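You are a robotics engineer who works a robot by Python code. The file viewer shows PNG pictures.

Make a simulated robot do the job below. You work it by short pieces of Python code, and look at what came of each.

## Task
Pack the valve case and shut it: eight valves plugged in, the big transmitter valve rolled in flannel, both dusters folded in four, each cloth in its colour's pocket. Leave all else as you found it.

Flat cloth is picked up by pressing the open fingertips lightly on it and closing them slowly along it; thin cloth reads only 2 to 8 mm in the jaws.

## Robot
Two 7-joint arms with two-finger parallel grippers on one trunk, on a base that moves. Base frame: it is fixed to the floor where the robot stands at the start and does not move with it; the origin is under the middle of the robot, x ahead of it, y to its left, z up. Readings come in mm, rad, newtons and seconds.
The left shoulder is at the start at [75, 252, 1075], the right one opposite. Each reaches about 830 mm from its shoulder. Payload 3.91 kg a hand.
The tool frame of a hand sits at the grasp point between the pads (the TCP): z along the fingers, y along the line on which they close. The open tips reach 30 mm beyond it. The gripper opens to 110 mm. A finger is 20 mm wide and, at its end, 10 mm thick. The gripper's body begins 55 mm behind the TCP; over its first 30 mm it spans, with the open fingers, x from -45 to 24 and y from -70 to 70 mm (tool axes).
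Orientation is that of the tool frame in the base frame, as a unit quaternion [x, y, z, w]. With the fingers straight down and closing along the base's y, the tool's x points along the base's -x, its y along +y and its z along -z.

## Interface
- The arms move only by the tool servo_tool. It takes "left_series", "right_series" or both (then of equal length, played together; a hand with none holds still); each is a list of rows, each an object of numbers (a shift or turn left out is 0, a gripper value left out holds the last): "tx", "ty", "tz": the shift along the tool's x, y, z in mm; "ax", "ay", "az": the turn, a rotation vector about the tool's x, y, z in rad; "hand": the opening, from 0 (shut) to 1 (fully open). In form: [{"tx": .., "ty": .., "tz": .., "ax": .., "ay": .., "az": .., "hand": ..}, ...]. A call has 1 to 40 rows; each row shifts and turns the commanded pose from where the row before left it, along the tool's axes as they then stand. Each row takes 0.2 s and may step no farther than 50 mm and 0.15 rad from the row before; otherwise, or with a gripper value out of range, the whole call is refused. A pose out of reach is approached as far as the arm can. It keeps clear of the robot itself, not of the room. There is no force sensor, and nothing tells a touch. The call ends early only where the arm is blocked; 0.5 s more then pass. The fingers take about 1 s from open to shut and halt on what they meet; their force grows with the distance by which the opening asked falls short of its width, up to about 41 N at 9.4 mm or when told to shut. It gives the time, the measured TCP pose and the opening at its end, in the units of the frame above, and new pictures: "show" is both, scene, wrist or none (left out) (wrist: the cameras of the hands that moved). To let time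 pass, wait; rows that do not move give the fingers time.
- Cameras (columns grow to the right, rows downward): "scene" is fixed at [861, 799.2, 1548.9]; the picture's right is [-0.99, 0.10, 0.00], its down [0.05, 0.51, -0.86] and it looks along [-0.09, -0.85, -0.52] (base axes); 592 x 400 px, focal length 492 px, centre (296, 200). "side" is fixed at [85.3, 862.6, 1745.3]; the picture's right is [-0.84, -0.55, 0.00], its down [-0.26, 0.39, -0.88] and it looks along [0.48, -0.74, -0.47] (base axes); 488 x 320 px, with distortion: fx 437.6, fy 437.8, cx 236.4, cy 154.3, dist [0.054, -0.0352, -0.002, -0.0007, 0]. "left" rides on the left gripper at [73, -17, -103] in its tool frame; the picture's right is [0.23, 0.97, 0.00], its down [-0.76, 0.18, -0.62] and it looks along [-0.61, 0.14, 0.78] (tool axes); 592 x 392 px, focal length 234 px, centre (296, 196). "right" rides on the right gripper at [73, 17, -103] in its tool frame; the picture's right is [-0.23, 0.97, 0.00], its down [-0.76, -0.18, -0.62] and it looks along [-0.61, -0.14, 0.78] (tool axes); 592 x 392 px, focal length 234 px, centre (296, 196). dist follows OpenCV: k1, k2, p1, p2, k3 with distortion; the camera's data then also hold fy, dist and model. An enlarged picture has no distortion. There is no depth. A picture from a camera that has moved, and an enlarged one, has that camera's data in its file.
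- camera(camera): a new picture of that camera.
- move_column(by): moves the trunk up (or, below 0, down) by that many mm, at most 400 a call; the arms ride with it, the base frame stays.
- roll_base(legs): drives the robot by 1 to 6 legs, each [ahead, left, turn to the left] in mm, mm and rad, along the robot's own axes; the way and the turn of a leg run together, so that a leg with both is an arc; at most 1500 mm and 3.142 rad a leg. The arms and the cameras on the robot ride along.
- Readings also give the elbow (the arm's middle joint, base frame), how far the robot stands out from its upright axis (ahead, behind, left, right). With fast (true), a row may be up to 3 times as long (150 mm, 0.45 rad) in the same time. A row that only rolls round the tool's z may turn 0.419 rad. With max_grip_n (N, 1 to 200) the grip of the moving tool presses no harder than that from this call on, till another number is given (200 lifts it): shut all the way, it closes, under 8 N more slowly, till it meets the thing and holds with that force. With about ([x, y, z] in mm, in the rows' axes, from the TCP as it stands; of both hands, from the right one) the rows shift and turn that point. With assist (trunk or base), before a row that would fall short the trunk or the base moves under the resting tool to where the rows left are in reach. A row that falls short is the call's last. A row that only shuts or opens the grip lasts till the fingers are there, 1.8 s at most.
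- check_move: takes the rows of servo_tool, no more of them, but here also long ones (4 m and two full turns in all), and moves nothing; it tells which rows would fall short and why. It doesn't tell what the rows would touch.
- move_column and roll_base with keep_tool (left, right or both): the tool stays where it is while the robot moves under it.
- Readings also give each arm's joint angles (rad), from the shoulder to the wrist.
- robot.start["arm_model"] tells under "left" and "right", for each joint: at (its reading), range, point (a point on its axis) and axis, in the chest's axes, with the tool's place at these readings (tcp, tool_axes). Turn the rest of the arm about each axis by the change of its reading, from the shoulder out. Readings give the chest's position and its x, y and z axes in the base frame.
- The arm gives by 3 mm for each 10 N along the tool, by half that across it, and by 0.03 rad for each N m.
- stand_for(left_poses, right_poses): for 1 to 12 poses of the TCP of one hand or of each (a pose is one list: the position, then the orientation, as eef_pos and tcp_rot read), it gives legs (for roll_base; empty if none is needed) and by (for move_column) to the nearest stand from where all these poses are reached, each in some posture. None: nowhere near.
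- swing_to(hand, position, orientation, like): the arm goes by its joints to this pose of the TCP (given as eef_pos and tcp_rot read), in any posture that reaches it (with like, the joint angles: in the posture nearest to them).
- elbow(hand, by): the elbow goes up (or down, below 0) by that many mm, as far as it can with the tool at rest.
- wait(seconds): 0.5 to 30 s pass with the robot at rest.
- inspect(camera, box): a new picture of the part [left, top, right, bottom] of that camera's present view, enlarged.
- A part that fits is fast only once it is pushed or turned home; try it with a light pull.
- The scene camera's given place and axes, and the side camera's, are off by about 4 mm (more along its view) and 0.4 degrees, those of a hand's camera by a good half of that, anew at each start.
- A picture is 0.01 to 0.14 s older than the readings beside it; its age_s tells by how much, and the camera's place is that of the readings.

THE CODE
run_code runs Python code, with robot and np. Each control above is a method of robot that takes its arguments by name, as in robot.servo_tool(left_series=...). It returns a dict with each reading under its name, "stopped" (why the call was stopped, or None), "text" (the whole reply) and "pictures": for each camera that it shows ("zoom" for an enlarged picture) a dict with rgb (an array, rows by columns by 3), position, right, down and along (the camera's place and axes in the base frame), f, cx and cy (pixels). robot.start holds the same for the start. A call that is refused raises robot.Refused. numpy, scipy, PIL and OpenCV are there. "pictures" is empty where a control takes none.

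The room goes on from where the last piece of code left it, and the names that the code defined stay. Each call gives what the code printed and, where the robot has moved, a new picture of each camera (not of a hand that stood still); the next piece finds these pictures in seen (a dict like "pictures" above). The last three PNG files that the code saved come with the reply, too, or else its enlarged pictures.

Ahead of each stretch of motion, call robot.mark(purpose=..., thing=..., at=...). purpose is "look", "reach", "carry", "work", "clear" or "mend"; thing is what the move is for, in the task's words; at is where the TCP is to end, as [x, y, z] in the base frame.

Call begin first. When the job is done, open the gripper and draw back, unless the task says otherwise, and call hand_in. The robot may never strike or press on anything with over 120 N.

Request:
begin()

```text
The code runs in /workdir/runs/start0.
t: 0.0
left_eef_pos: [396.2, 170.5, 1069.6]
left_tcp_rot: [-0.001, 1.0, 0.0, 0.0]
left_opening: 109.8
left_joint angles: [2.407, 0.735, -1.295, 2.065, 1.997, -1.866, 1.426]
left_elbow: [329.6, 455.7, 1159.6]
right_eef_pos: [374.6, -213.7, 1073.4]
right_tcp_rot: [-0.001, 1.0, 0.0, 0.0]
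right_opening: 109.9
right_joint angles: [2.255, 0.834, -1.065, 2.152, -1.127, 2.011, -1.698]
right_elbow: [316.6, -480.2, 1123.7]
trunk travel left (down, up): [-338.0, 176.0]
robot x, y, heading: [0.6, -0.7, -0.001]
stands out: [443.0, 309.0, 524.0, 556.0]
chest position: [57.7, 0.6, 1084.8]
chest axes: [[0.8529, 0.0, -0.5221], [0.0, 1.0, 0.0], [0.5221, 0.0, 0.8529]]
at 0 s; pictures: scene, right, left, side
```

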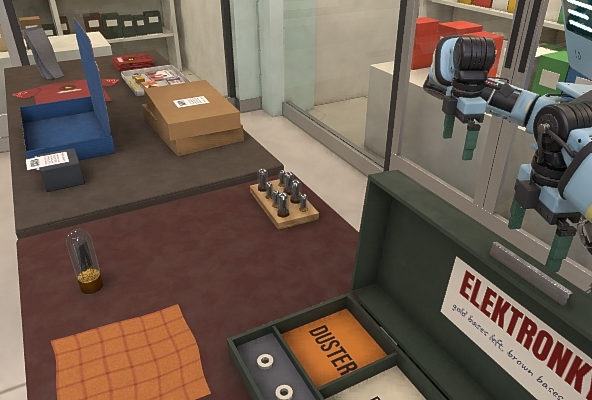

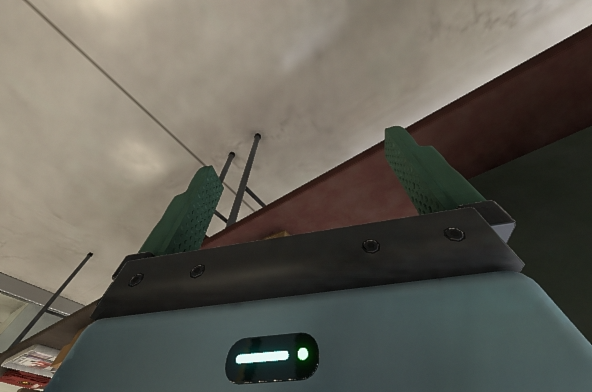

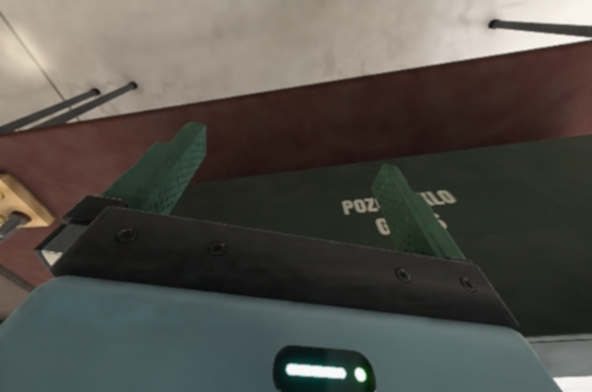

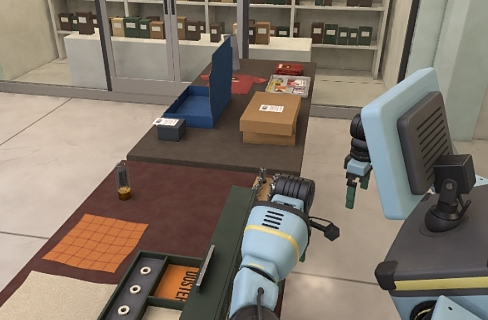

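```python
from PIL import Image
import json
print(robot.start.keys())
for k,v in robot.start.items():
    if k not in('pictures',): print(k, v)
for c,p in robot.start['pictures'].items():
    print(c, {k:(v if k!='rgb' else v.shape) for k,v in p.items()})
def sv(p,name,s=1):
    im=Image.fromarray(p['rgb'] if isinstance(p,dict) else p)
    if s!=1: im=im.resize((int(im.width*s),int(im.height*s)),Image.LANCZOS)
    im.save(name)
sv(robot.start['pictures']['scene'],'a.png',2.5)
sv(robot.start['pictures']['side'],'b.png',3)
```

```text
dict_keys(['stopped', 'text', 't', 'left_eef_pos', 'left_tcp_rot', 'left_opening', 'left_joint angles', 'left_elbow', 'right_eef_pos', 'right_tcp_rot', 'right_opening', 'right_joint angles', 'right_elbow', 'trunk travel left (down, up)', 'robot x, y, heading', 'stands out', 'chest position', 'chest axes', 'pictures', 'arm_model'])
stopped None
text t: 0.0
left_eef_pos: [396.2, 170.5, 1069.6]
left_tcp_rot: [-0.001, 1.0, 0.0, 0.0]
left_opening: 109.8
left_joint angles: [2.407, 0.735, -1.295, 2.065, 1.997, -1.866, 1.426]
left_elbow: [329.6, 455.7, 1159.6]
right_eef_pos: [374.6, -213.7, 1073.4]
right_tcp_rot: [-0.001, 1.0, 0.0, 0.0]
right_opening: 109.9
right_joint angles: [2.255, 0.834, -1.065, 2.152, -1.127, 2.011, -1.698]
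right_elbow: [316.6, -480.2, 1123.7]
trunk travel left (down, up): [-338.0, 176.0]
robot x, y, heading: [0.6, -0.7, -0.001]
stands out: [443.0, 309.0, 524.0, 556.0]
chest position: [57.7, 0.6, 1084.8]
chest axes: [[0.8529, 0.0, -0.5221], [0.0, 1.0, 0.0], [0.5221, 0.0, 0.8529]]
t 0.0
left_eef_pos [396.2, 170.5, 1069.6]
left_tcp_rot [-0.001, 1.0, 0.0, 0.0]
left_opening 109.8
left_joint angles [2.407, 0.735, -1.295, 2.065, 1.997, -1.866, 1.426]
left_elbow [329.6, 455.7, 1159.6]
right_eef_pos [374.6, -213.7, 1073.4]
right_tcp_rot [-0.001, 1.0, 0.0, 0.0]
right_opening 109.9
right_joint angles [2.255, 0.834, -1.065, 2.152, -1.127, 2.011, -1.698]
right_elbow [316.6, -480.2, 1123.7]
trunk travel left (down, up) [-338.0, 176.0]
robot x, y, heading [0.6, -0.7, -0.001]
stands out [443.0, 309.0, 524.0, 556.0]
chest position [57.7, 0.6, 1084.8]
chest axes [[0.8529, 0.0, -0.5221], [0.0, 1.0, 0.0], [0.5221, 0.0, 0.8529]]
arm_model {'left': {'at': [2.40698, 0.73513, -1.29434, 2.0649, 1.99735, -1.86593, 1.42593], 'range': [[-1.15192, 2.96706], [-0.40143, 2.56563], [-2.56563, 2.56563], [0.03491, 2.51327], [-2.86234, 2.86234], [-2.00713, 2.00713], [-3.00197, 3.00197]], 'point': [[20.0, 182.0, 0.0], [20.0, 252.0, 0.0], [69.6, 319.0, 55.0], [192.4, 453.8, 203.0], [205.5, 368.3, 258.6], [198.6, 170.7, 325.8], [227.3, 170.6, 278.9]], 'axis': [[0.0, -1.0, 0.0], [-0.7421, 0.0, 0.6703], [-0.4972, -0.6707, -0.5504], [0.8366, -0.2024, -0.5091], [0.0333, 0.9463, -0.3216], [-0.8439, -0.1458, -0.5163], [-0.5219, 0.0009, 0.853]], 'slides': [False, False, False, False, False, False, False], 'tcp': [297.7, 170.5, 163.7], 'tool_axes': [[-0.853, -0.0015, -0.5219], [-0.0008, 1.0, -0.0015], [0.5219, -0.0009, -0.853]]}, 'right': {'at': [2.25549, 0.83374, -1.06413, 2.15286, -1.12766, 2.00992, -1.69803], 'range':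 [[-1.15192, 2.96706], [-0.40143, 2.56563], [-2.56563, 2.56563], [0.03491, 2.51327], [-2.86234, 2.86234], [-2.00713, 2.00713], [-3.00197, 3.00197]], 'point': [[20.0, -182.0, 0.0], [20.0, -252.0, 0.0], [72.0, -325.9, 42.4], [199.1, -480.8, 165.0], [203.2, -401.4, 230.2], [177.4, -213.8, 318.4], [206.1, -213.8, 271.5]], 'axis': [[0.0, -1.0, 0.0], [0.6325, 0.0, -0.7746], [0.5206, -0.7405, 0.4251], [-0.8313, -0.3261, 0.45], [-0.1236, 0.8979, 0.4224], [-0.8459, 0.1272, -0.5179], [0.5221, -0.0004, -0.8529]], 'slides': [False, False, False, False, False, False, False], 'tcp': [276.6, -213.9, 156.3], 'tool_axes': [[-0.8529, 0.0004, -0.5221], [0.0005, 1.0, -0.0002], [0.5221, -0.0004, -0.8529]]}}
scene {'position': array([ 861. ,  799.2, 1548.9]), 'right': array([-0.9948,  0.1018,  0.    ]), 'down': array([ 0.0527,  0.5146, -0.8558]), 'along': array([-0.0871, -0.8514, -0.5172]), 'f': 491.7, 'cx': 296.0, 'cy': 200.0, 'age_s': 0.139, 'rgb': (400, 592, 3)}
right {'position': array([ 302.3, -197.5, 1175.7]), 'right': array([0.2288, 0.9735, 0.0014]), 'down': array([ 0.762 , -0.18  ,  0.6221]), 'along': array([ 0.6059, -0.1413, -0.783 ]), 'f': 234.3, 'cx': 296.0, 'cy': 196.0, 'age_s': 0.123, 'rgb': (392, 592, 3)}
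left {'position': array([ 325.7,  153.3, 1174.9]), 'right': array([-0.2273,  0.9738, -0.0027]), 'down': array([0.7604, 0.1792, 0.6242]), 'along': array([ 0.6084,  0.1398, -0.7813]), 'f': 234.3, 'cx': 296.0, 'cy': 196.0, 'age_s': 0.123, 'rgb': (392, 592, 3)}
side {'position': array([  85.3,  862.6, 1745.3]), 'right': array([-0.8368, -0.5474,  0.    ]), 'down': array([-0.2562,  0.3917, -0.8837]), 'along': array([ 0.4838, -0.7395, -0.468 ]), 'f': 437.6, 'cx': 236.4, 'cy': 154.3, 'fy': 437.8, 'dist': array([ 0.054 , -0.0352, -0.002 , -0.0007,  0.    ]), 'model': 'radial', 'age_s': 0.13, 'rgb': (320, 488, 3)}
at 0 s; pictures: a.png, b.png
```

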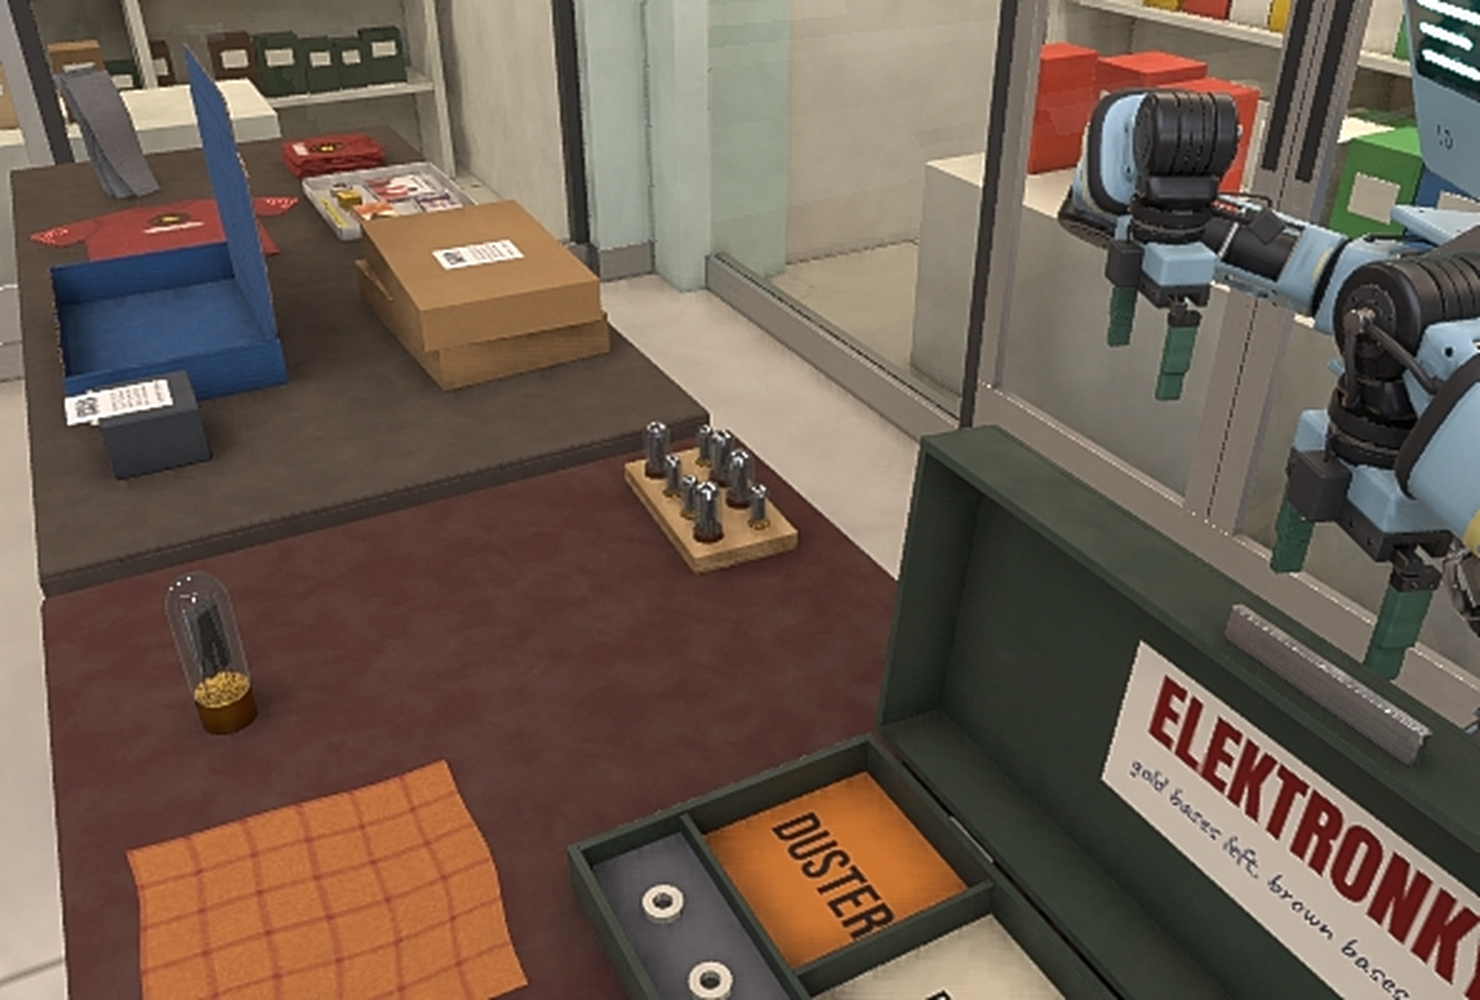

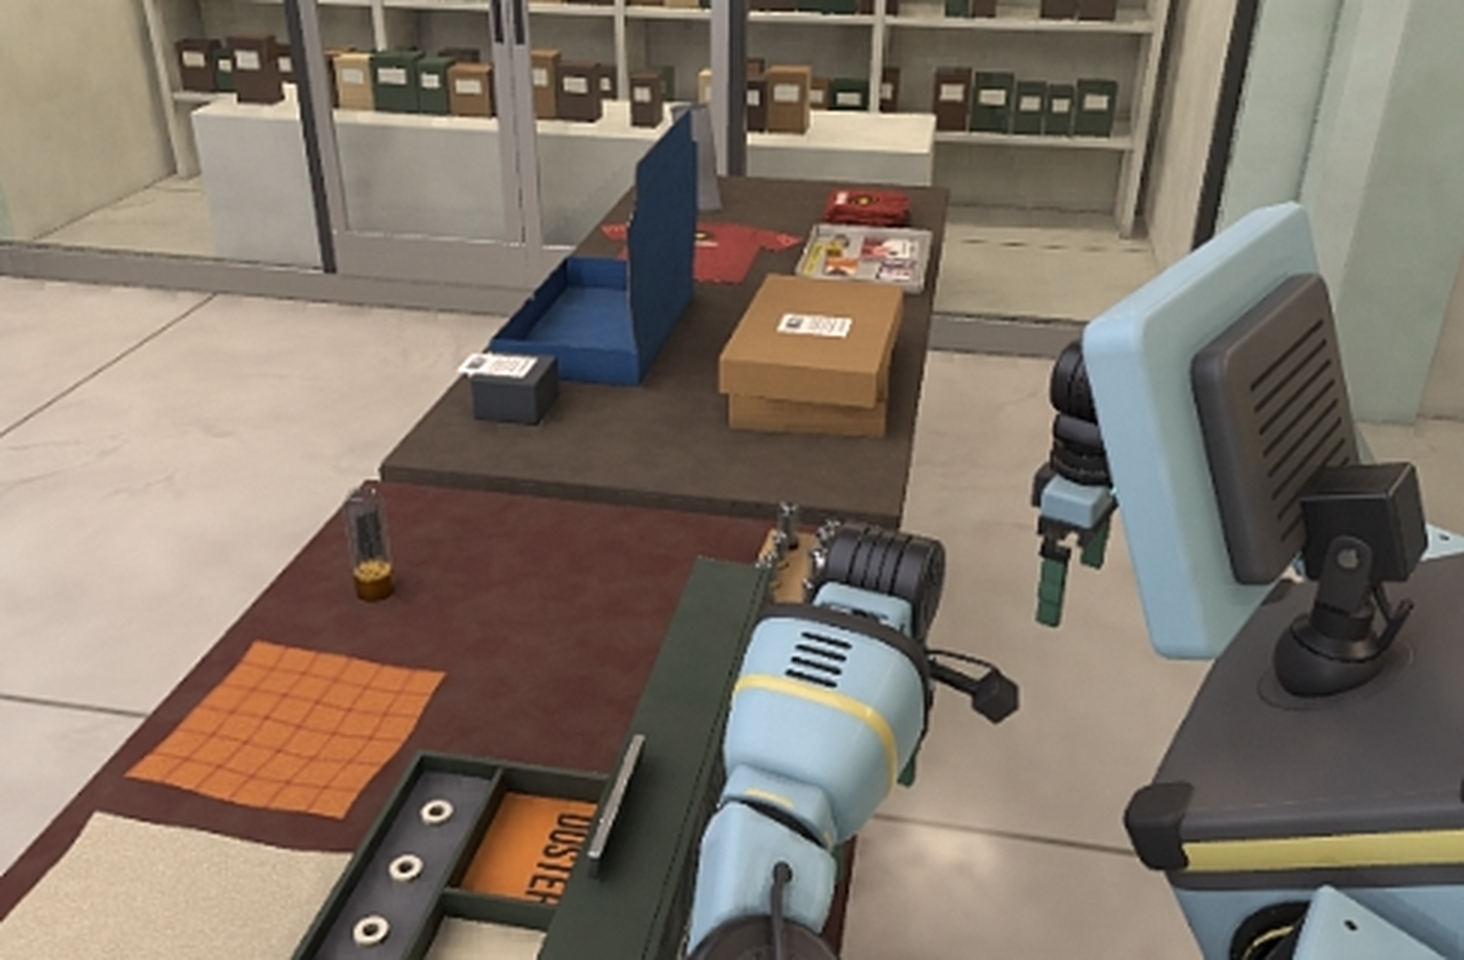

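```python
import cv2
from scipy.spatial.transform import Rotation as Rot
np.set_printoptions(precision=1,suppress=True,linewidth=150)
def ray(p,u,v):
    if p.get('dist') is not None:
        K=np.array([[p['f'],0,p['cx']],[0,p.get('fy',p['f']),p['cy']],[0,0,1]])
        x,y=cv2.undistortPoints(np.array([[[u,v]]],float),K,np.array(p['dist'],float))[0,0]
    else:
        x=(u-p['cx'])/p['f']; y=(v-p['cy'])/p.get('fy',p['f'])
    d=np.array(p['along'])+x*np.array(p['right'])+y*np.array(p['down'])
    return np.array(p['position'],float), d/np.linalg.norm(d)
def onz(p,u,v,z):
    o,d=ray(p,u,v); return o+d*(z-o[2])/d[2]
def tri(*obs):
    A=np.zeros((3,3));b=np.zeros(3);rs=[]
    for p,u,v in obs:
        o,d=ray(p,u,v);M=np.eye(3)-np.outer(d,d);A+=M;b+=M@o;rs.append((o,M))
    X=np.linalg.solve(A,b)
    return X,[round(float(np.linalg.norm(M@(X-o))),1) for o,M in rs]
def proj(p,X):
    X=np.array(X,float)-p['position']
    x=X@p['right'];y=X@p['down'];z=X@p['along']
    x=x/z;y=y/z
    if p.get('dist') is not None:
        k1,k2,p1,p2,k3=p['dist'];r2=x*x+y*y;rad=1+k1*r2+k2*r2*r2+k3*r2**3
        x,y=x*rad+2*p1*x*y+p2*(r2+2*x*x), y*rad+p1*(r2+2*y*y)+2*p2*x*y
    return np.array([p['cx']+p['f']*x,p['cy']+p.get('fy',p['f'])*y]).T
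S0=robot.start['pictures']['scene'];D0=robot.start['pictures']['side'];L0=robot.start['pictures']['left'];R0=robot.start['pictures']['right']
for n,a,b in [('duster c1',(444,761),(446,673)),('duster c2',(127,853),(257,641)),('duster c3',(527,985),(344,818)),('case corner',(570,847),(415,751)),('lid corner',(922,438),(697,558)),('sock1',(661,902),(436,811)),('sock2',(710,980),(405,867)),('grey table corner',(42,584),(381,467)),('grey2',(709,412),(900,517)),('bigvalve',(222,690),(372,572))]:
    print(n,tri((S0,a[0]/2.5,a[1]/2.5),(D0,b[0]/3,b[1]/3)))
z1=robot.inspect(camera='scene',box=[400,230,592,400])['pictures']['zoom']
print({k:(v if k!='rgb' else v.shape) for k,v in z1.items()})
z2=robot.inspect(camera='scene',box=[235,155,335,235])['pictures']['zoom']
z3=robot.inspect(camera='scene',box=[40,215,140,305])['pictures']['zoom']
```

```text
duster c1 (array([1036.5,  -23.1,  797.2]), [1.6, 1.6])
duster c2 (array([1282.8,   49.2,  789.6]), [0.6, 0.6])
duster c3 (array([954.4, 212.9, 796.2]), [0.1, 0.1])
case corner (array([920.9, 137.9, 848.4]), [2.6, 2.6])
lid corner (array([ 646.6,   23.9, 1118.2]), [4.0, 4.0])
sock1 (array([855.5, 178.6, 829.8]), [1.2, 1.2])
sock2 (array([825.4, 250.9, 832.2]), [1.1, 1.1])
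grey table corner (array([1508.1, -375.8,  775.7]), [0.6, 0.6])
grey2 (array([ 751.9, -659.2,  796. ]), [5.9, 5.9])
bigvalve (array([1238.8, -105. ,  824.9]), [2.5, 2.5])
{'position': array([ 861. ,  799.2, 1548.9]), 'right': array([-1. ,  0.1,  0. ]), 'down': array([ 0.1,  0.5, -0.9]), 'along': array([-0.1, -0.9, -0.5]), 'f': 1156.9, 'cx': -104.5, 'cy': -70.6, 'age_s': 0.139, 'rgb': (400, 592, 3)}
at 0 s; pictures: 002_zoom.png, 003_zoom.png, 004_zoom.png
```

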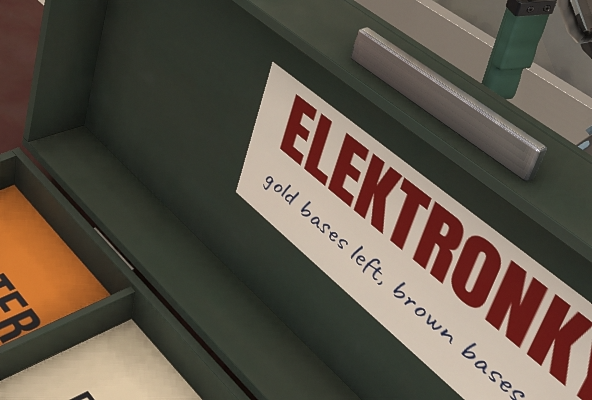

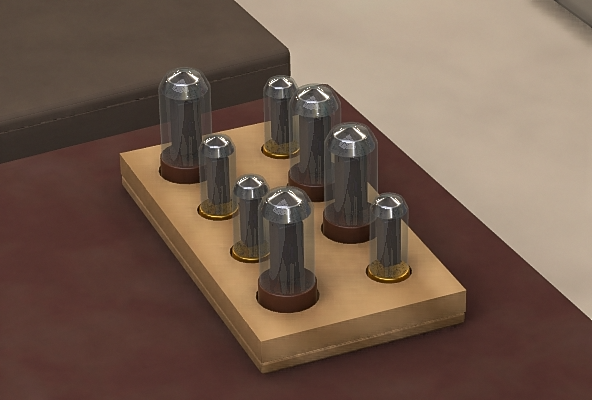

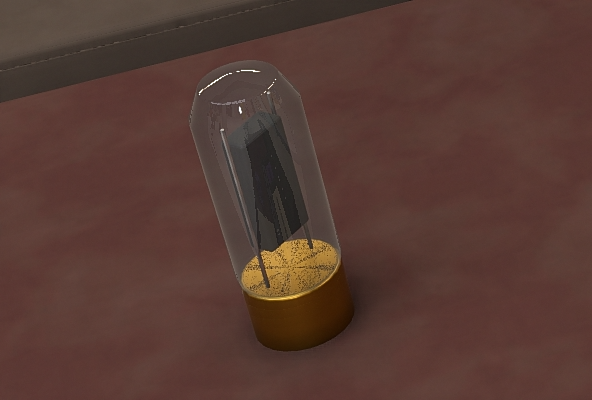

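```python
def ortho(p,z,x0,x1,y0,y1,s=1.0,frame=None):
    # picture: columns along first axis, rows along -second axis
    a=np.arange(x0,x1,s);b=np.arange(y1,y0,-s)
    A,B=np.meshgrid(a,b)
    if frame is None: P=np.stack([A,B,np.full_like(A,z)],-1).reshape(-1,3)
    else:
        o,e1,e2=frame
        P=(o[None]+A.reshape(-1,1)*e1+B.reshape(-1,1)*e2); P[:,2]=z
    uv=proj(p,P).reshape(A.shape+(2,)).astype(np.float32)
    dep=((P-p['position'])@p['along']).reshape(A.shape)
    uv[dep<10]=-100
    if p.get('dist') is not None:
        X=P-p['position'];r=np.hypot(X@p['right'],X@p['down'])/np.maximum(X@p['along'],1)
        uv[(r>0.9).reshape(A.shape)]=-100
    return cv2.remap(p['rgb'],uv[...,0]-0.5,uv[...,1]-0.5,cv2.INTER_CUBIC)
def grid(im,x0,x1,y0,y1,s,st=100):
    im=im.copy()
    for x in range(int(np.ceil(x0/st)*st),int(x1),st):
        c=int((x-x0)/s);cv2.line(im,(c,0),(c,8),(255,255,0),1);cv2.putText(im,str(x),(c+2,20),0,0.35,(255,255,0),1)
        for y in range(int(np.ceil(y0/st)*st),int(y1),st):
            cv2.drawMarker(im,(c,int((y1-y)/s)),(0,255,255),cv2.MARKER_CROSS,5,1)
    for y in range(int(np.ceil(y0/st)*st),int(y1),st):
        r=int((y1-y)/s);cv2.putText(im,str(y),(2,r),0,0.35,(255,255,0),1)
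    return im
b=(0,1700,-900,1300)
ims=[grid(ortho(p,790,*b,s=2.5),*b,2.5,200) for p in (S0,D0,L0,R0)]
sv(np.hstack(ims[:2]),'a.png');sv(np.hstack(ims[2:]),'b.png')
sv(np.hstack([L0['rgb'][::-1,::-1],R0['rgb'][::-1,::-1]]),'c.png',1.5)
```

```text
at 0 s; pictures: a.png, b.png, c.png
```

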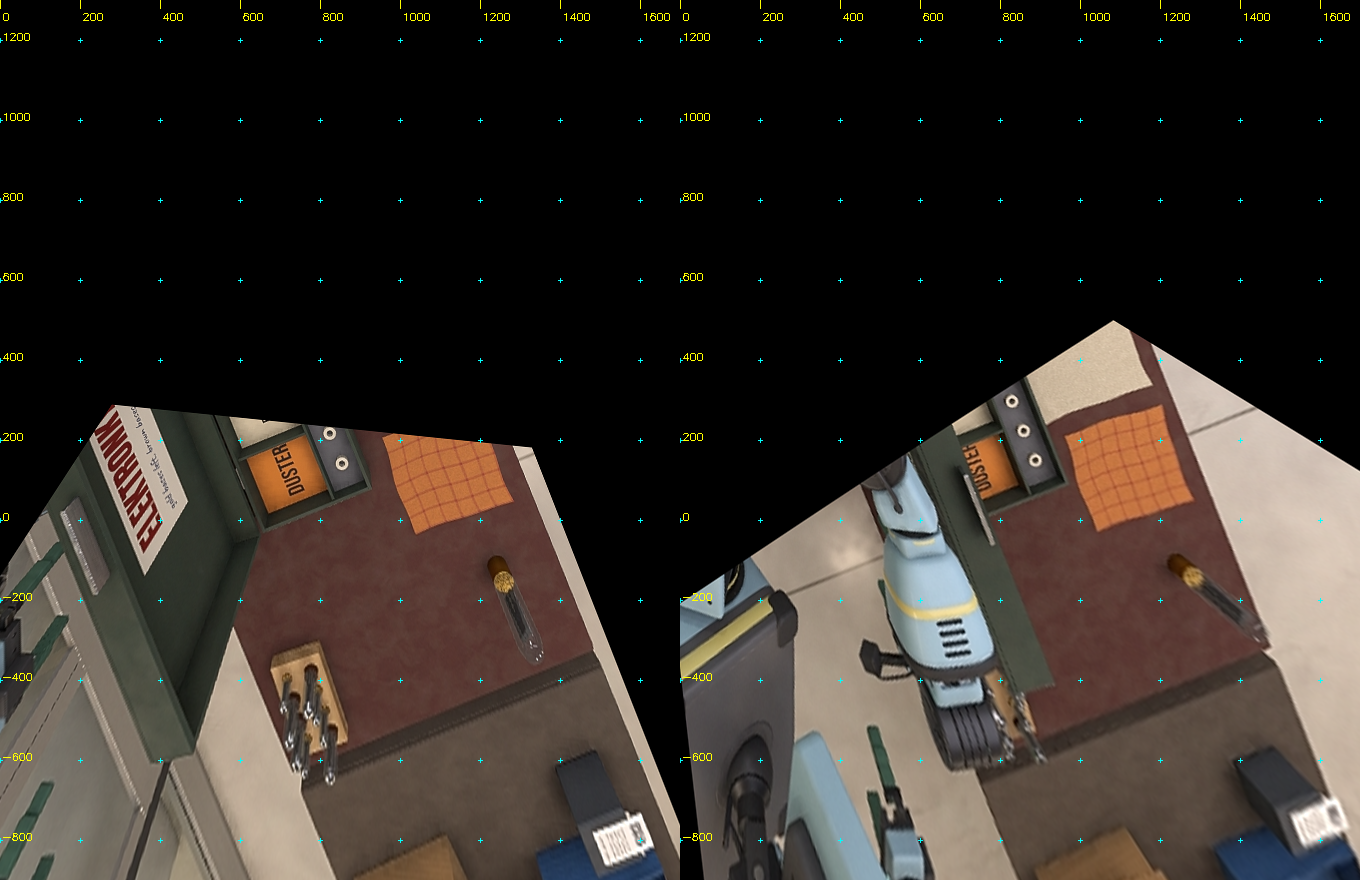

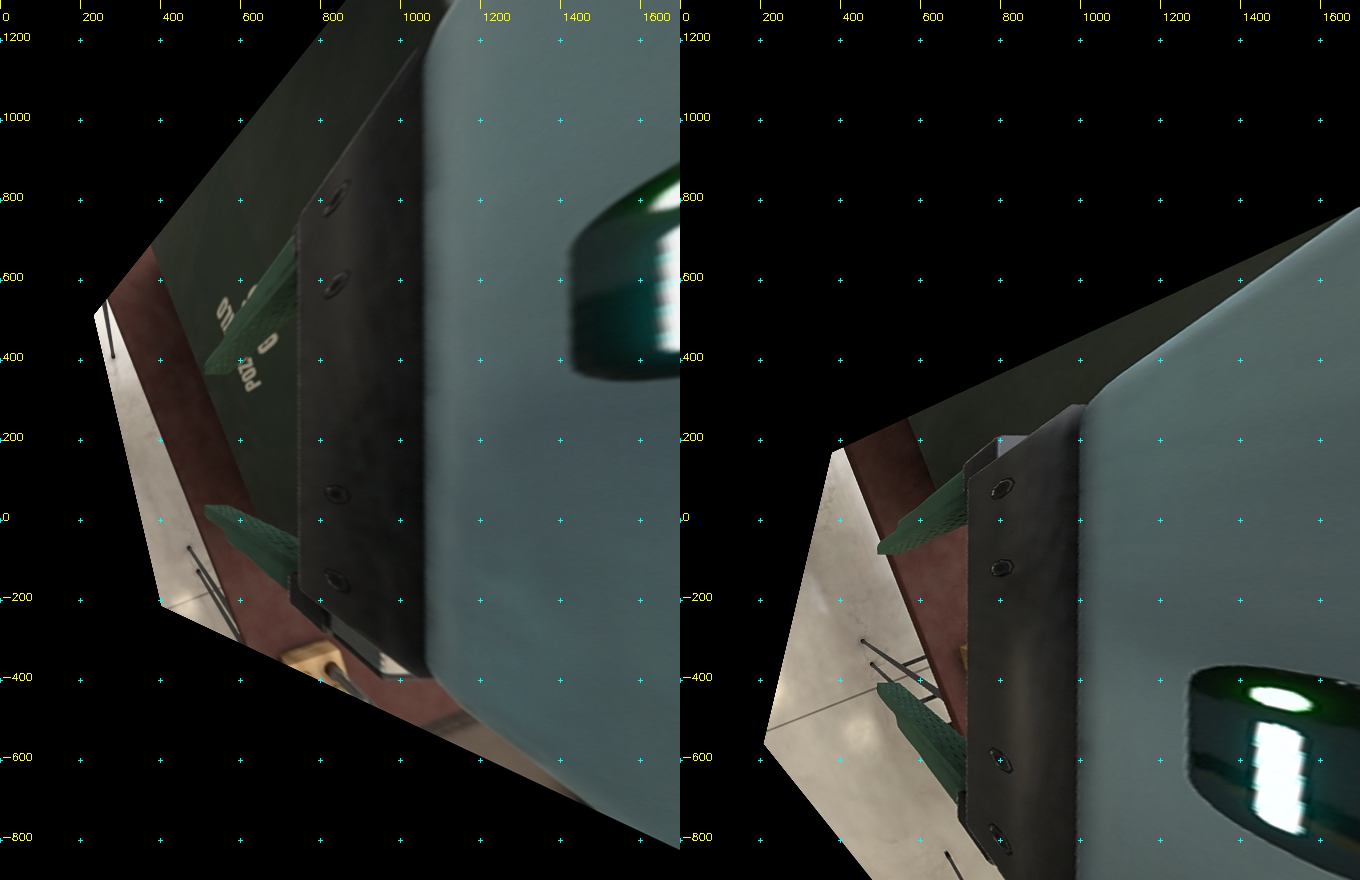

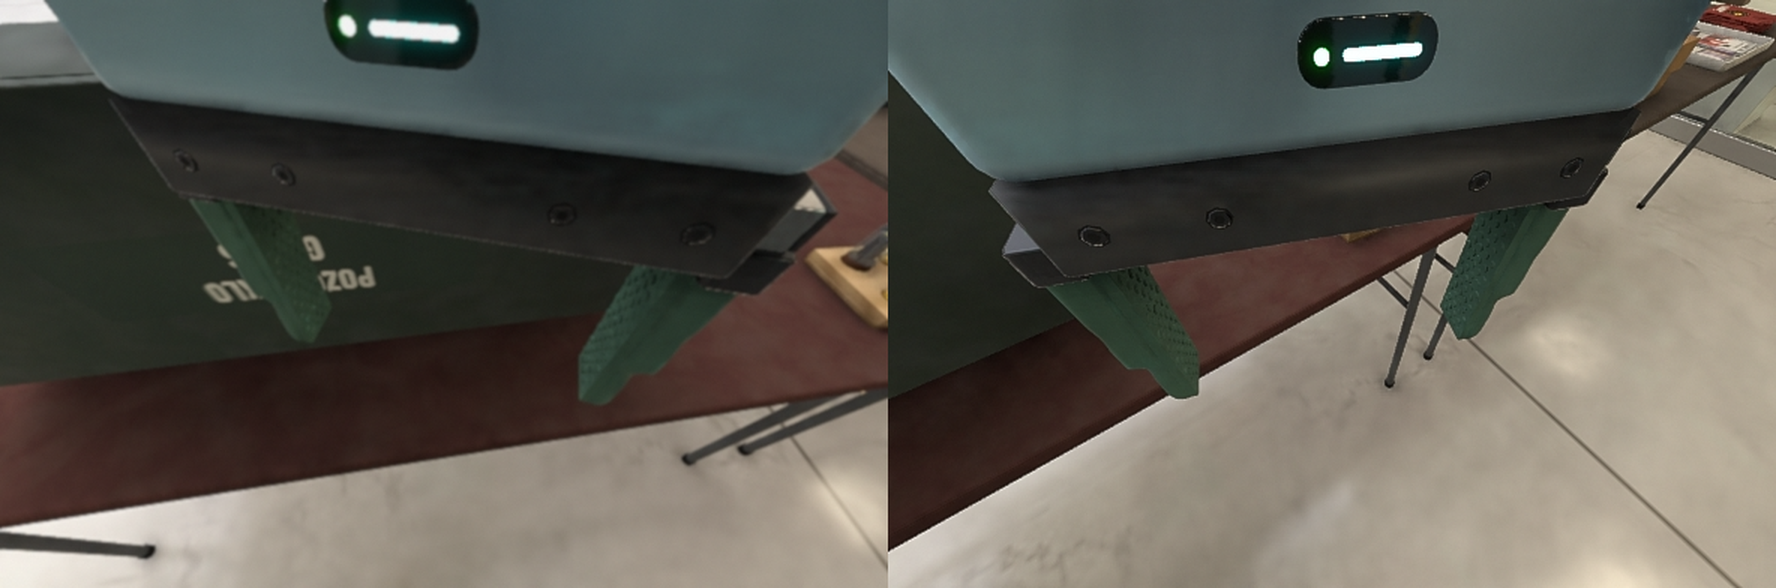

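```python
print('left leg',onz(L0,494,24,0),'right legs',onz(L0,96,92,0),onz(L0,134,86,0))
print(onz(R0,257,135,0),onz(R0,232,154,0),onz(R0,90,254,0))
print(tri((L0,134,86),(R0,257,135)),tri((L0,96,92),(R0,232,154)))
# table edges at z=790
for z in (790,):
    print('back edge L',onz(L0,0,134,z),onz(L0,591,41,z))
    print('back edge S',onz(S0,740/2.5,452/2.5,z),onz(S0,895/2.5,580/2.5,z))
    print('front edge S',onz(S0,43/2.5,603/2.5,z),onz(S0,66/2.5,990/2.5,z))
    print('front edge D',onz(D0,372/3,482/3,z),onz(D0,2/3,873/3,z))
z1=robot.inspect(camera='left',box=[440,0,592,100])['pictures']['zoom']
z2=robot.inspect(camera='left',box=[440,280,592,392])['pictures']['zoom']
z3=robot.inspect(camera='side',box=[0,200,220,320])['pictures']['zoom']
```

```text
left leg [191.4 939.7   0. ] right legs [ 842.9 -704.4    0. ] [ 773.3 -523.3    0. ]
[ 761.8 -516.5    0. ] [ 836.8 -690.1    0. ] [ 1409.2 -2140.9     0. ]
(array([ 761.5, -513. ,   15.6]), [5.4, 5.4]) (array([ 821.8, -673.8,   40.4]), [3.1, 3.1])
back edge L [ 609.1 -311.1  790. ] [267.6 554.2 790. ]
back edge S [ 721.1 -567.9  790. ] [ 584.  -267.3  790. ]
front edge S [1481.3 -316.8  790. ] [1284.8  178.4  790. ]
front edge D [1464.2 -316.8  790. ] [1180.2  439.1  790. ]
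at 0 s; pictures: 005_zoom.png, 006_zoom.png, 007_zoom.png
```

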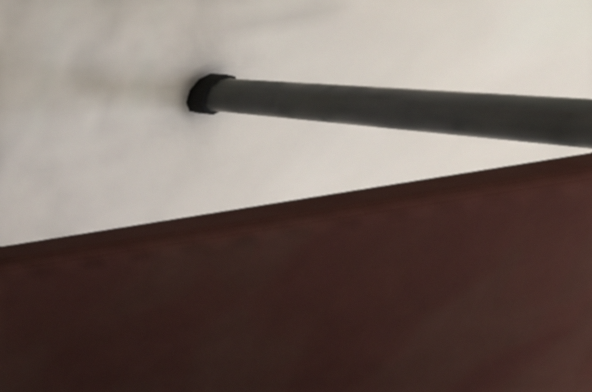

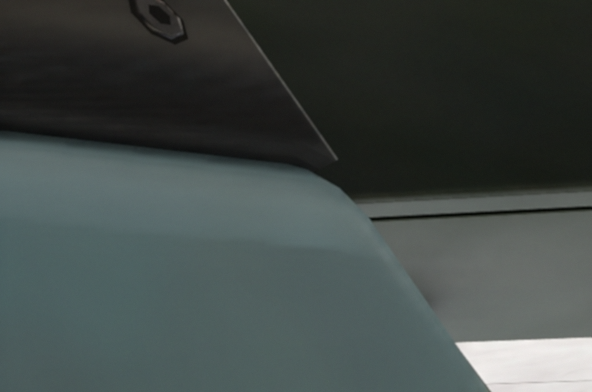

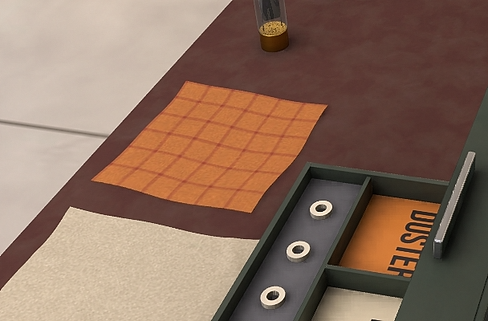

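```python
for n,uv in [('rail a',(706,288)),('rail b',(930,435)),('pillar',(604,280)),('pillar2',(680,292))]:
    print(n,onz(S0,uv[0]/2.5,uv[1]/2.5,0))
for n,uv in [('rail a',(2,275)),('rail b',(520,315)),('railc',(1080,362)),('floor l',(2,860))]:
    print(n,onz(D0,uv[0]/3,uv[1]/3,0))
b=(-1500,4500,-4000,2000)
ims=[grid(ortho(p,0,*b,s=8),*b,8,500) for p in (S0,D0)]
sv(np.hstack(ims),'a.png')
print(robot.stand_for(left_poses=[[800,-450,900,0.98,0.187,0,0]])['text'])
```

```text
rail a [  573.2 -3152.5     0. ]
rail b [   61.4 -2032.7     0. ]
pillar [  918.6 -3263.1     0. ]
pillar2 [  663.6 -3124.9     0. ]
rail a [ 4977.7 -1694.9     0. ]
rail b [ 3080.3 -2472.9     0. ]
railc [ 1252.8 -3160.9     0. ]
floor l [2115.2   70.9    0. ]
legs: [[375.0, -375.0, 0.0]]
by: 0.0
at 0 s; pictures: scene, side, a.png
```

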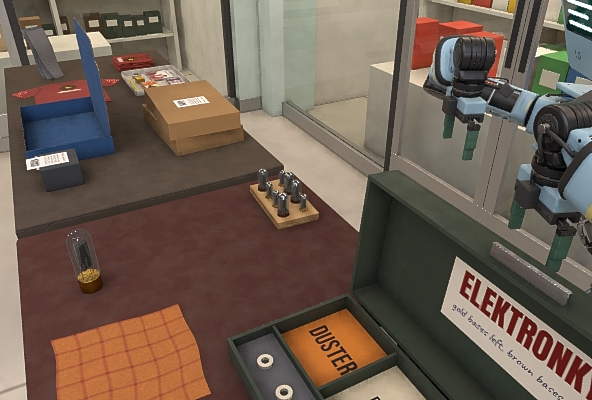

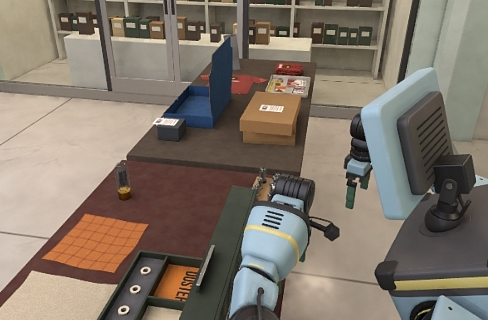

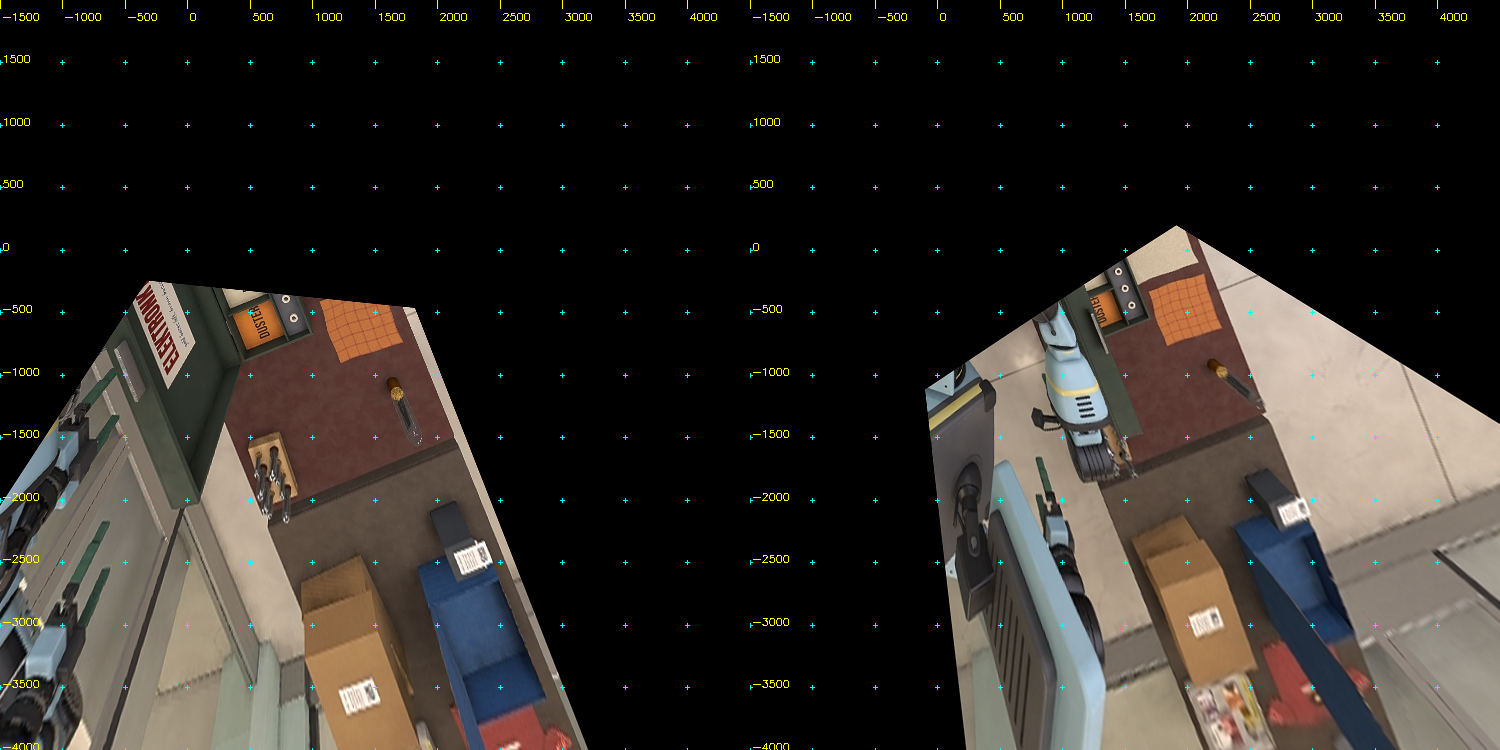

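```python
th=np.radians(21.5)
EX=np.array([-np.sin(th),np.cos(th),0]);EY=np.array([-np.cos(th),-np.sin(th),0]);EZ=np.array([0,0,1.])
RT=np.stack([EX,EY,EZ],1);OT=-1260*EY
def W(p): return OT+RT@np.array(p,float)          # table -> base frame
def T(p): return (np.array(p,float)-OT)@RT        # base -> table frame
FR=(OT,EX,EY)
def ori(yaw=0,pitch=0,roll=0):
    """table frame. yaw 0: camera side toward -Y, looks to +Y; yaw>0 turns left. pitch>0: fingers lean forward. roll>0: fingers lean to the hand's right"""
    B=np.array([[0,-1,0],[-1,0,0],[0,0,-1.]]).T
    return (Rot.from_euler('z',yaw,degrees=True)*Rot.from_euler('x',pitch,degrees=True)*Rot.from_euler('y',-roll,degrees=True)).as_matrix()@B
st=dict(robot.start)
def upd(r):
    for k,v in r.items():
        if k!='pictures': st[k]=v
    return r
def pose(h): return T(st[h+'_eef_pos']), RT.T@Rot.from_quat(st[h+'_tcp_rot']).as_matrix()
cmd={h:pose(h) for h in('left','right')}
def sync(h=None):
    for k in ([h] if h else ('left','right')): cmd[k]=pose(k)
grip={'left':1.0,'right':1.0}
def interp(h,wps,v=45,w=0.14):
    p,R=cmd[h];g=grip[h];out=[]
    for wp in wps:
        p1=np.array(wp.get('p',p),float);R1=wp.get('R',R);g1=wp.get('g',None)
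        g1=g if g1 is None else g1/110.
        rv=Rot.from_matrix(R.T@R1).as_rotvec()
        n=wp.get('n') or max(1,int(np.ceil(max(np.linalg.norm(p1-p)/wp.get('v',v),np.linalg.norm(rv)/wp.get('w',w))-1e-6)))
        for i in range(1,n+1):
            s=i/n;out.append((p+(p1-p)*s,R@Rot.from_rotvec(rv*s).as_matrix(),g+(g1-g)*s))
        p,R,g=p1,R1,g1
    return out
def rows_of(h,ps,start=None):
    p,R=start or cmd[h];g=grip[h];rows=[]
    for p1,R1,g1 in ps:
        t=R.T@(p1-p);a=Rot.from_matrix(R.T@R1).as_rotvec()
        r=dict(tx=t[0],ty=t[1],tz=t[2],ax=a[0],ay=a[1],az=a[2])
        if abs(g1-g)>1e-9: r['hand']=min(1,max(0,g1))
        rows.append({k:float(x) for k,x in r.items()});p,R,g=p1,R1,g1
    return rows
def chk(left=None,right=None):
    kw={}
    for h,w_ in(('left',left),('right',right)):
        if w_: kw[h+'_series']=rows_of(h,interp(h,w_,v=150,w=0.4))
    if len(kw)==2:
        n=max(len(x) for x in kw.values())
        for k in kw: kw[k]+=[{'tx':0}]*(n-len(kw[k]))
    print(robot.check_move(**kw)['text'])
def rep(hs=('left','right')):
    for h in hs:
        p,R=pose(h)
        print(h,p,'err',p-cmd[h][0],'rot err',np.degrees(Rot.from_matrix(R@cmd[h][1].T).as_rotvec()),'open',st[h+'_opening'],'q',np.round(st[h+'_joint angles'],2).tolist(),'elb',T(st[h+'_elbow']))
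def play(P,show=None,quiet=False,**kw):
    n=max(len(x) for x in P.values())
    for h in P: P[h]=P[h]+[P[h][-1]]*(n-len(P[h]))
    for i in range(0,n,40):
        a={h+'_series':rows_of(h,P[h][i:i+40]) for h in P}
        if show and i+40>=n: a['show']=show
        r=upd(robot.servo_tool(**a,**kw))
        for h in P:
            l=P[h][i:i+40][-1];cmd[h]=(l[0],l[1]);grip[h]=l[2]
        if r['stopped']:
            print('STOPPED',r['text']);rep(list(P));raise RuntimeError('stopped')
    if not quiet: print('t',st['t']);rep(list(P))
    return r
def go(left=None,right=None,show=None,v=45,w=0.14,quiet=False,**kw):
    P={h:interp(h,x,v,w) for h,x in(('left',left),('right',right)) if x}
    return play(P,show,quiet,**kw)
def mark(purpose,thing,p): robot.mark(purpose=purpose,thing=thing,at=[float(x) for x in W(p)])
def base():
    x,y,a=st['robot x, y, heading'];q=T([x,y,0]);return np.array([q[0],q[1],(np.degrees(a-th-np.pi)+180)%360-180])
print(ori(),pose('left'),base())
print(np.round(ori(base()[2]),2),np.round(pose('left')[1],2))
for yaw,pit in ((-100,40),(-110,40),(-120,40)):
    chk(left=[dict(p=T([330,260,1250]),R=ori(yaw,pit))])
```

```text
[[ 0. -1.  0.]
 [-1.  0.  0.]
 [ 0.  0. -1.]] (array([  13.4,  828.9, 1069.6]), array([[ 0.4,  0.9,  0. ],
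       [ 0.9, -0.4,  0. ],
       [ 0. ,  0. , -1. ]])) [  -0.9 1259.7  158.4]
[[ 0.4  0.9  0. ]
 [ 0.9 -0.4  0. ]
 [ 0.   0.  -1. ]] [[ 0.4  0.9  0. ]
 [ 0.9 -0.4  0. ]
 [ 0.   0.  -1. ]]
left hand would fall short: row 3, 4, 5 (row 3: joint 1, 6 at its end (1 is at the shoulder); short by 24.0 mm and 0.209 rad; the last pose is in reach with the trunk moved by 150.0 mm; with assist the robot looks for a place from which the rows are in reach)
left hand would fall short: row 3, 4, 5 (row 3: joint 1, 6 at its end (1 is at the shoulder); short by 20.0 mm and 0.157 rad; the last pose is in reach with the trunk moved by 150.0 mm; with assist the robot looks for a place from which the rows are in reach)
left hand would fall short: row 3, 4 (row 3: joint 1, 6 at its end (1 is at the shoulder); short by 47.0 mm and 0.349 rad; the last pose is in reach with the trunk moved by 100.0 mm; with assist the robot looks for a place from which the rows are in reach)
at 0 s; pictures: scene, side
```

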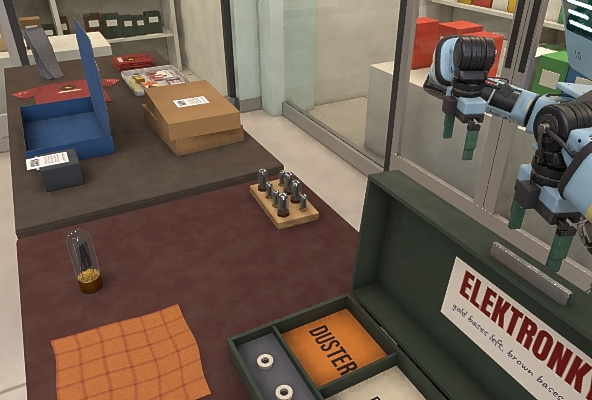

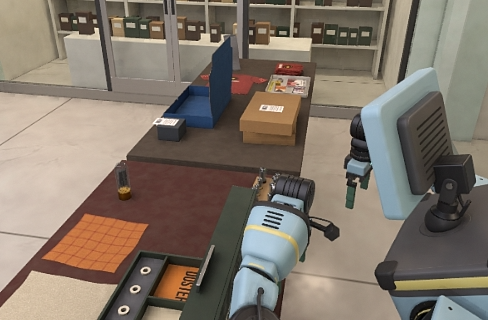

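```python
AM=robot.start['arm_model']
def chest():
    return T(st['chest position']), RT.T@np.array(st['chest axes']).T
def fk(h,q,ch=None,jac=False):
    m=AM[h];c,C=ch or chest()
    R=np.eye(3);t=np.zeros(3);pts=[];axs=[]
    for i in range(7):
        a=np.array(m['axis'][i]);a=a/np.linalg.norm(a);p=np.array(m['point'][i])
        pts.append(R@p+t);axs.append(R@a)
        Ri=cv2.Rodrigues(a*(q[i]-m['at'][i]))[0]
        t=R@(p-Ri@p)+t;R=R@Ri
    P=c+C@(R@np.array(m['tcp'])+t);Rr=C@R@np.array(m['tool_axes']).T
    pts=c+np.array(pts)@C.T;axs=np.array(axs)@C.T
    if jac: return P,Rr,np.vstack([np.cross(axs,P-pts).T,axs.T]),pts
    return P,Rr,pts
def ik(h,p,R,q0,ch=None,it=60,cen=0.05):
    rg=np.array(AM[h]['range']);q=np.array(q0,float);mid=rg.mean(1);hw=(rg[:,1]-rg[:,0])/2
    for k in range(it):
        P,Rr,J,pts=fk(h,q,ch,True)
        e=np.r_[(p-P)/300,Rot.from_matrix(R@Rr.T).as_rotvec()];J=J.copy();J[:3]/=300
        Ji=J.T@np.linalg.inv(J@J.T+1e-3*np.eye(6))
        x=(q-mid)/hw
        dq=Ji@e+(np.eye(7)-np.linalg.pinv(J)@J)@(-cen*6*x**5)*(k<it-10)
        dq*=min(1,0.25/max(1e-9,np.abs(dq).max()))
        q=np.clip(q+dq,rg[:,0],rg[:,1])
    P,Rr,pts=fk(h,q,ch)
    return q,np.linalg.norm(p-P),np.linalg.norm(Rot.from_matrix(R@Rr.T).as_rotvec()),np.minimum(q-rg[:,0],rg[:,1]-q).min(),pts
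print(fk('left',st['left_joint angles'])[:2],pose('left'))
for P in ([330,330,1150],[300,420,1150],[250,480,1150],[300,480,1200]):
  for yaw,pit in ((-110,40),(-130,45)):
    q,ep,er,m,pts=ik('left',T(P),ori(yaw,pit),st['left_joint angles'])
    print(P,T(P),yaw,pit,np.round(q,2).tolist(),round(ep,1),round(er,2),round(m,2),pts[3],pts[5])
```

```text
(array([  13.7,  827.8, 1068.8]), array([[ 0.4,  0.9, -0. ],
       [ 0.9, -0.4,  0. ],
       [ 0. , -0. , -1. ]])) (array([  13.4,  828.9, 1069.6]), array([[ 0.4,  0.9,  0. ],
       [ 0.9, -0.4,  0. ],
       [ 0. ,  0. , -1. ]]))
[330, 330, 1150] [ 186.1  832.  1150. ] -110 40 [2.97, 0.87, -1.9, 2.21, 2.11, -2.01, 2.77] 77.7 0.25 0.0 [ 367.3  859.  1245. ] [  59.   849.3 1255.5]
[330, 330, 1150] [ 186.1  832.  1150. ] -130 45 [2.97, 0.91, -1.79, 2.36, 1.95, -2.01, 2.48] 72.4 0.26 0.0 [ 378.5  863.5 1240.3] [  72.   897.2 1254. ]
[300, 420, 1150] [ 280.8  826.9 1150. ] -110 40 [2.97, 1.17, -1.81, 2.27, 1.97, -2.01, 2.58] 109.5 0.42 0.0 [ 442.8  888.6 1186.4] [ 148.2  842.8 1266.3]
[300, 420, 1150] [ 280.8  826.9 1150. ] -130 45 [2.97, 1.24, -1.66, 2.42, 1.8, -2.01, 2.2] 95.3 0.4 0.0 [ 457.8  900.3 1174.5] [ 164.   897.1 1269. ]
[250, 480, 1150] [ 355.   851.5 1150. ] -110 40 [2.97, 1.36, -1.52, 2.28, 1.95, -2.01, 2.41] 139.1 0.66 0.0 [ 480.3  920.4 1150.5] [ 221.8  884.9 1315.5]
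[250, 480, 1150] [ 355.   851.5 1150. ] -130 45 [2.95, 1.44, -1.25, 2.44, 1.77, -2.01, 1.92] 121.9 0.64 0.0 [ 495.6  939.4 1134.2] [ 246.   963.6 1314.1]
[300, 480, 1200] [ 336.7  805.  1200. ] -110 40 [2.97, 1.23, -1.7, 2.09, 1.74, -2.01, 2.22] 143.3 0.53 0.0 [ 456.1  898.5 1175.2] [ 195.6  813.1 1317.1]
[300, 480, 1200] [ 336.7  805.  1200. ] -130 45 [2.97, 1.32, -1.52, 2.24, 1.56, -2.01, 1.78] 114.1 0.48 0.0 [ 473.3  914.1 1159.8] [ 215.7  877.  1325.7]
at 0 s; pictures: none, as the robot has not moved
```

```python
def PQ(p,R): return [float(x) for x in np.r_[W(p),Rot.from_matrix(RT@R).as_quat()]]
def sf(left=None,right=None):
    kw={}
    if left: kw['left_poses']=[PQ(*x) for x in left]
    if right: kw['right_poses']=[PQ(*x) for x in right]
    try: r=robot.stand_for(**kw)
    except robot.Refused as e: return 'refused '+str(e)
    if r.get('legs') is None: return r['text']
    x,y,a=st['robot x, y, heading']
    for f,l,t in r['legs']:
        n=50
        for i in range(n):
            am=a+t*(i+.5)/n
            x+=(f*np.cos(am)-l*np.sin(am))/n;y+=(f*np.sin(am)+l*np.cos(am))/n
        a+=t
    q=T([x,y,0])
    return r['legs'],r['by'],np.array([q[0],q[1],(np.degrees(a-th-np.pi)+180)%360-180])
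Zr=robot.inspect(camera='scene',box=[235,155,335,235])['pictures']['zoom']
print('rack bottom corners',T(onz(Zr,262,373,790)),T(onz(Zr,466,321,790)),T(onz(Zr,122,182,790)))
for uv in [(185,170),(217,207),(250,249),(288,294),(281,148),(316,186),(350,227),(389,270)]: print(T(onz(Zr,*uv,815)))
print('sockets',T([855.5,178.6,829.8]),T([825.4,250.9,832.2]),'lid',T([646.6,23.9,1118.2]),'case',T([920.9,137.9,848.4]),'big',T([1238.8,-105,824.9]))
print(sf(left=[([-148,400,890],ori(0))]))
print(sf(left=[([-148,400,890],ori(0)),([-690,700,860],ori(0))]))
print(sf(left=[([-690,700,860],ori(0))]))
print(sf(left=[([-690,700,860],ori(0,45))]))
print(sf(right=[([400,400,890],ori(0))]))
print(sf(left=[([0,100,800],ori(0))],right=[([250,100,800],ori(0))]))
for x in (650,700,750,800,850,900,950):
    print(x,end=' ');chk(left=[dict(p=T([x,250,870]))])
```

```text
rack bottom corners [-571.7  628.5  790. ] [-565.4  752.3  790. ] [-797.5  641.2  790. ]
[-753.1  664.7  815. ]
[-704.8  663.6  815. ]
[-653.7  660.7  815. ]
[-601.3  659.1  815. ]
[-750.8  727.6  815. ]
[-700.   725.9  815. ]
[-649.   722.2  815. ]
[-597.7  720.3  815. ]
sockets [-147.4  398.6  829.8] [-69.1 400.1 832.2] lid [-214.7  649.6 1118.2] case [-209.2  352.6  848.4] big [-551.7  145.9  824.9]
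([[300.0, -75.0, 0.0]], 0.0, array([-180.9, 1008.2,  158.4]))
([[300.0, -300.0, 0.0], [0.0, 0.0, -0.262]], 0.0, array([-390.1, 1090.9,  143.4]))
([[300.0, -375.0, 0.0]], 0.0, array([-459.9, 1118.5,  158.4]))
([[450.0, -300.0, 0.0]], 0.0, array([-445.2,  951.4,  158.4]))
([[150.0, 300.0, 0.0], [0.0, 0.0, 1.047]], 0.0, array([ 223. , 1010. , -141.6]))
([[1200.0, 900.0, 0.0], [0.0, 0.0, -1.571]], 100.0, array([ 395.3, -187.1,   68.4]))
650 every row is in reach
700 every row is in reach
750 left hand would fall short: row 3 (row 3: the arm is stretched; short by 39.0 mm and 0.0 rad; no clear posture reaches the last pose from here; it does with the base 100.0 mm ahead and 0.0 to the left; it does with the tool turned by [0.0, -0.524, 0.0] rad about the base axes; with assist the robot looks for a place from which the rows are in reach)
800 left hand would fall short: row 4 (row 4: the arm is stretched; short by 95.0 mm and 0.0 rad; no clear posture reaches the last pose from here; it does with the base 200.0 mm ahead and 0.0 to the left; with assist the robot looks for a place from which the rows are in reach)
850 left hand would fall short: row 3, 4 (row 3: the arm is stretched; short by 24.0 mm and 0.0 rad; no clear posture reaches the last pose from here; it does with the base 200.0 mm ahead and 0.0 to the left; with assist the robot looks for a place from which the rows are in reach)
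900 left hand would fall short: row 3, 4 (row 3: the arm is stretched; short by 66.0 mm and 0.0 rad; no clear posture reaches the last pose from here; it does with the base 300.0 mm ahead and 0.0 to the left; with assist the robot looks for a place from which the rows are in reach)
950 left hand would fall short: row 3, 4 (row 3: the arm is stretched; short by 107.0 mm and 0.0 rad; no clear posture reaches the last pose from here; it does with the base 300.0 mm ahead and 0.0 to the left; with assist the robot looks for a place from which the rows are in reach)
at 0 s; pictures: scene, side, 014_zoom.png
```

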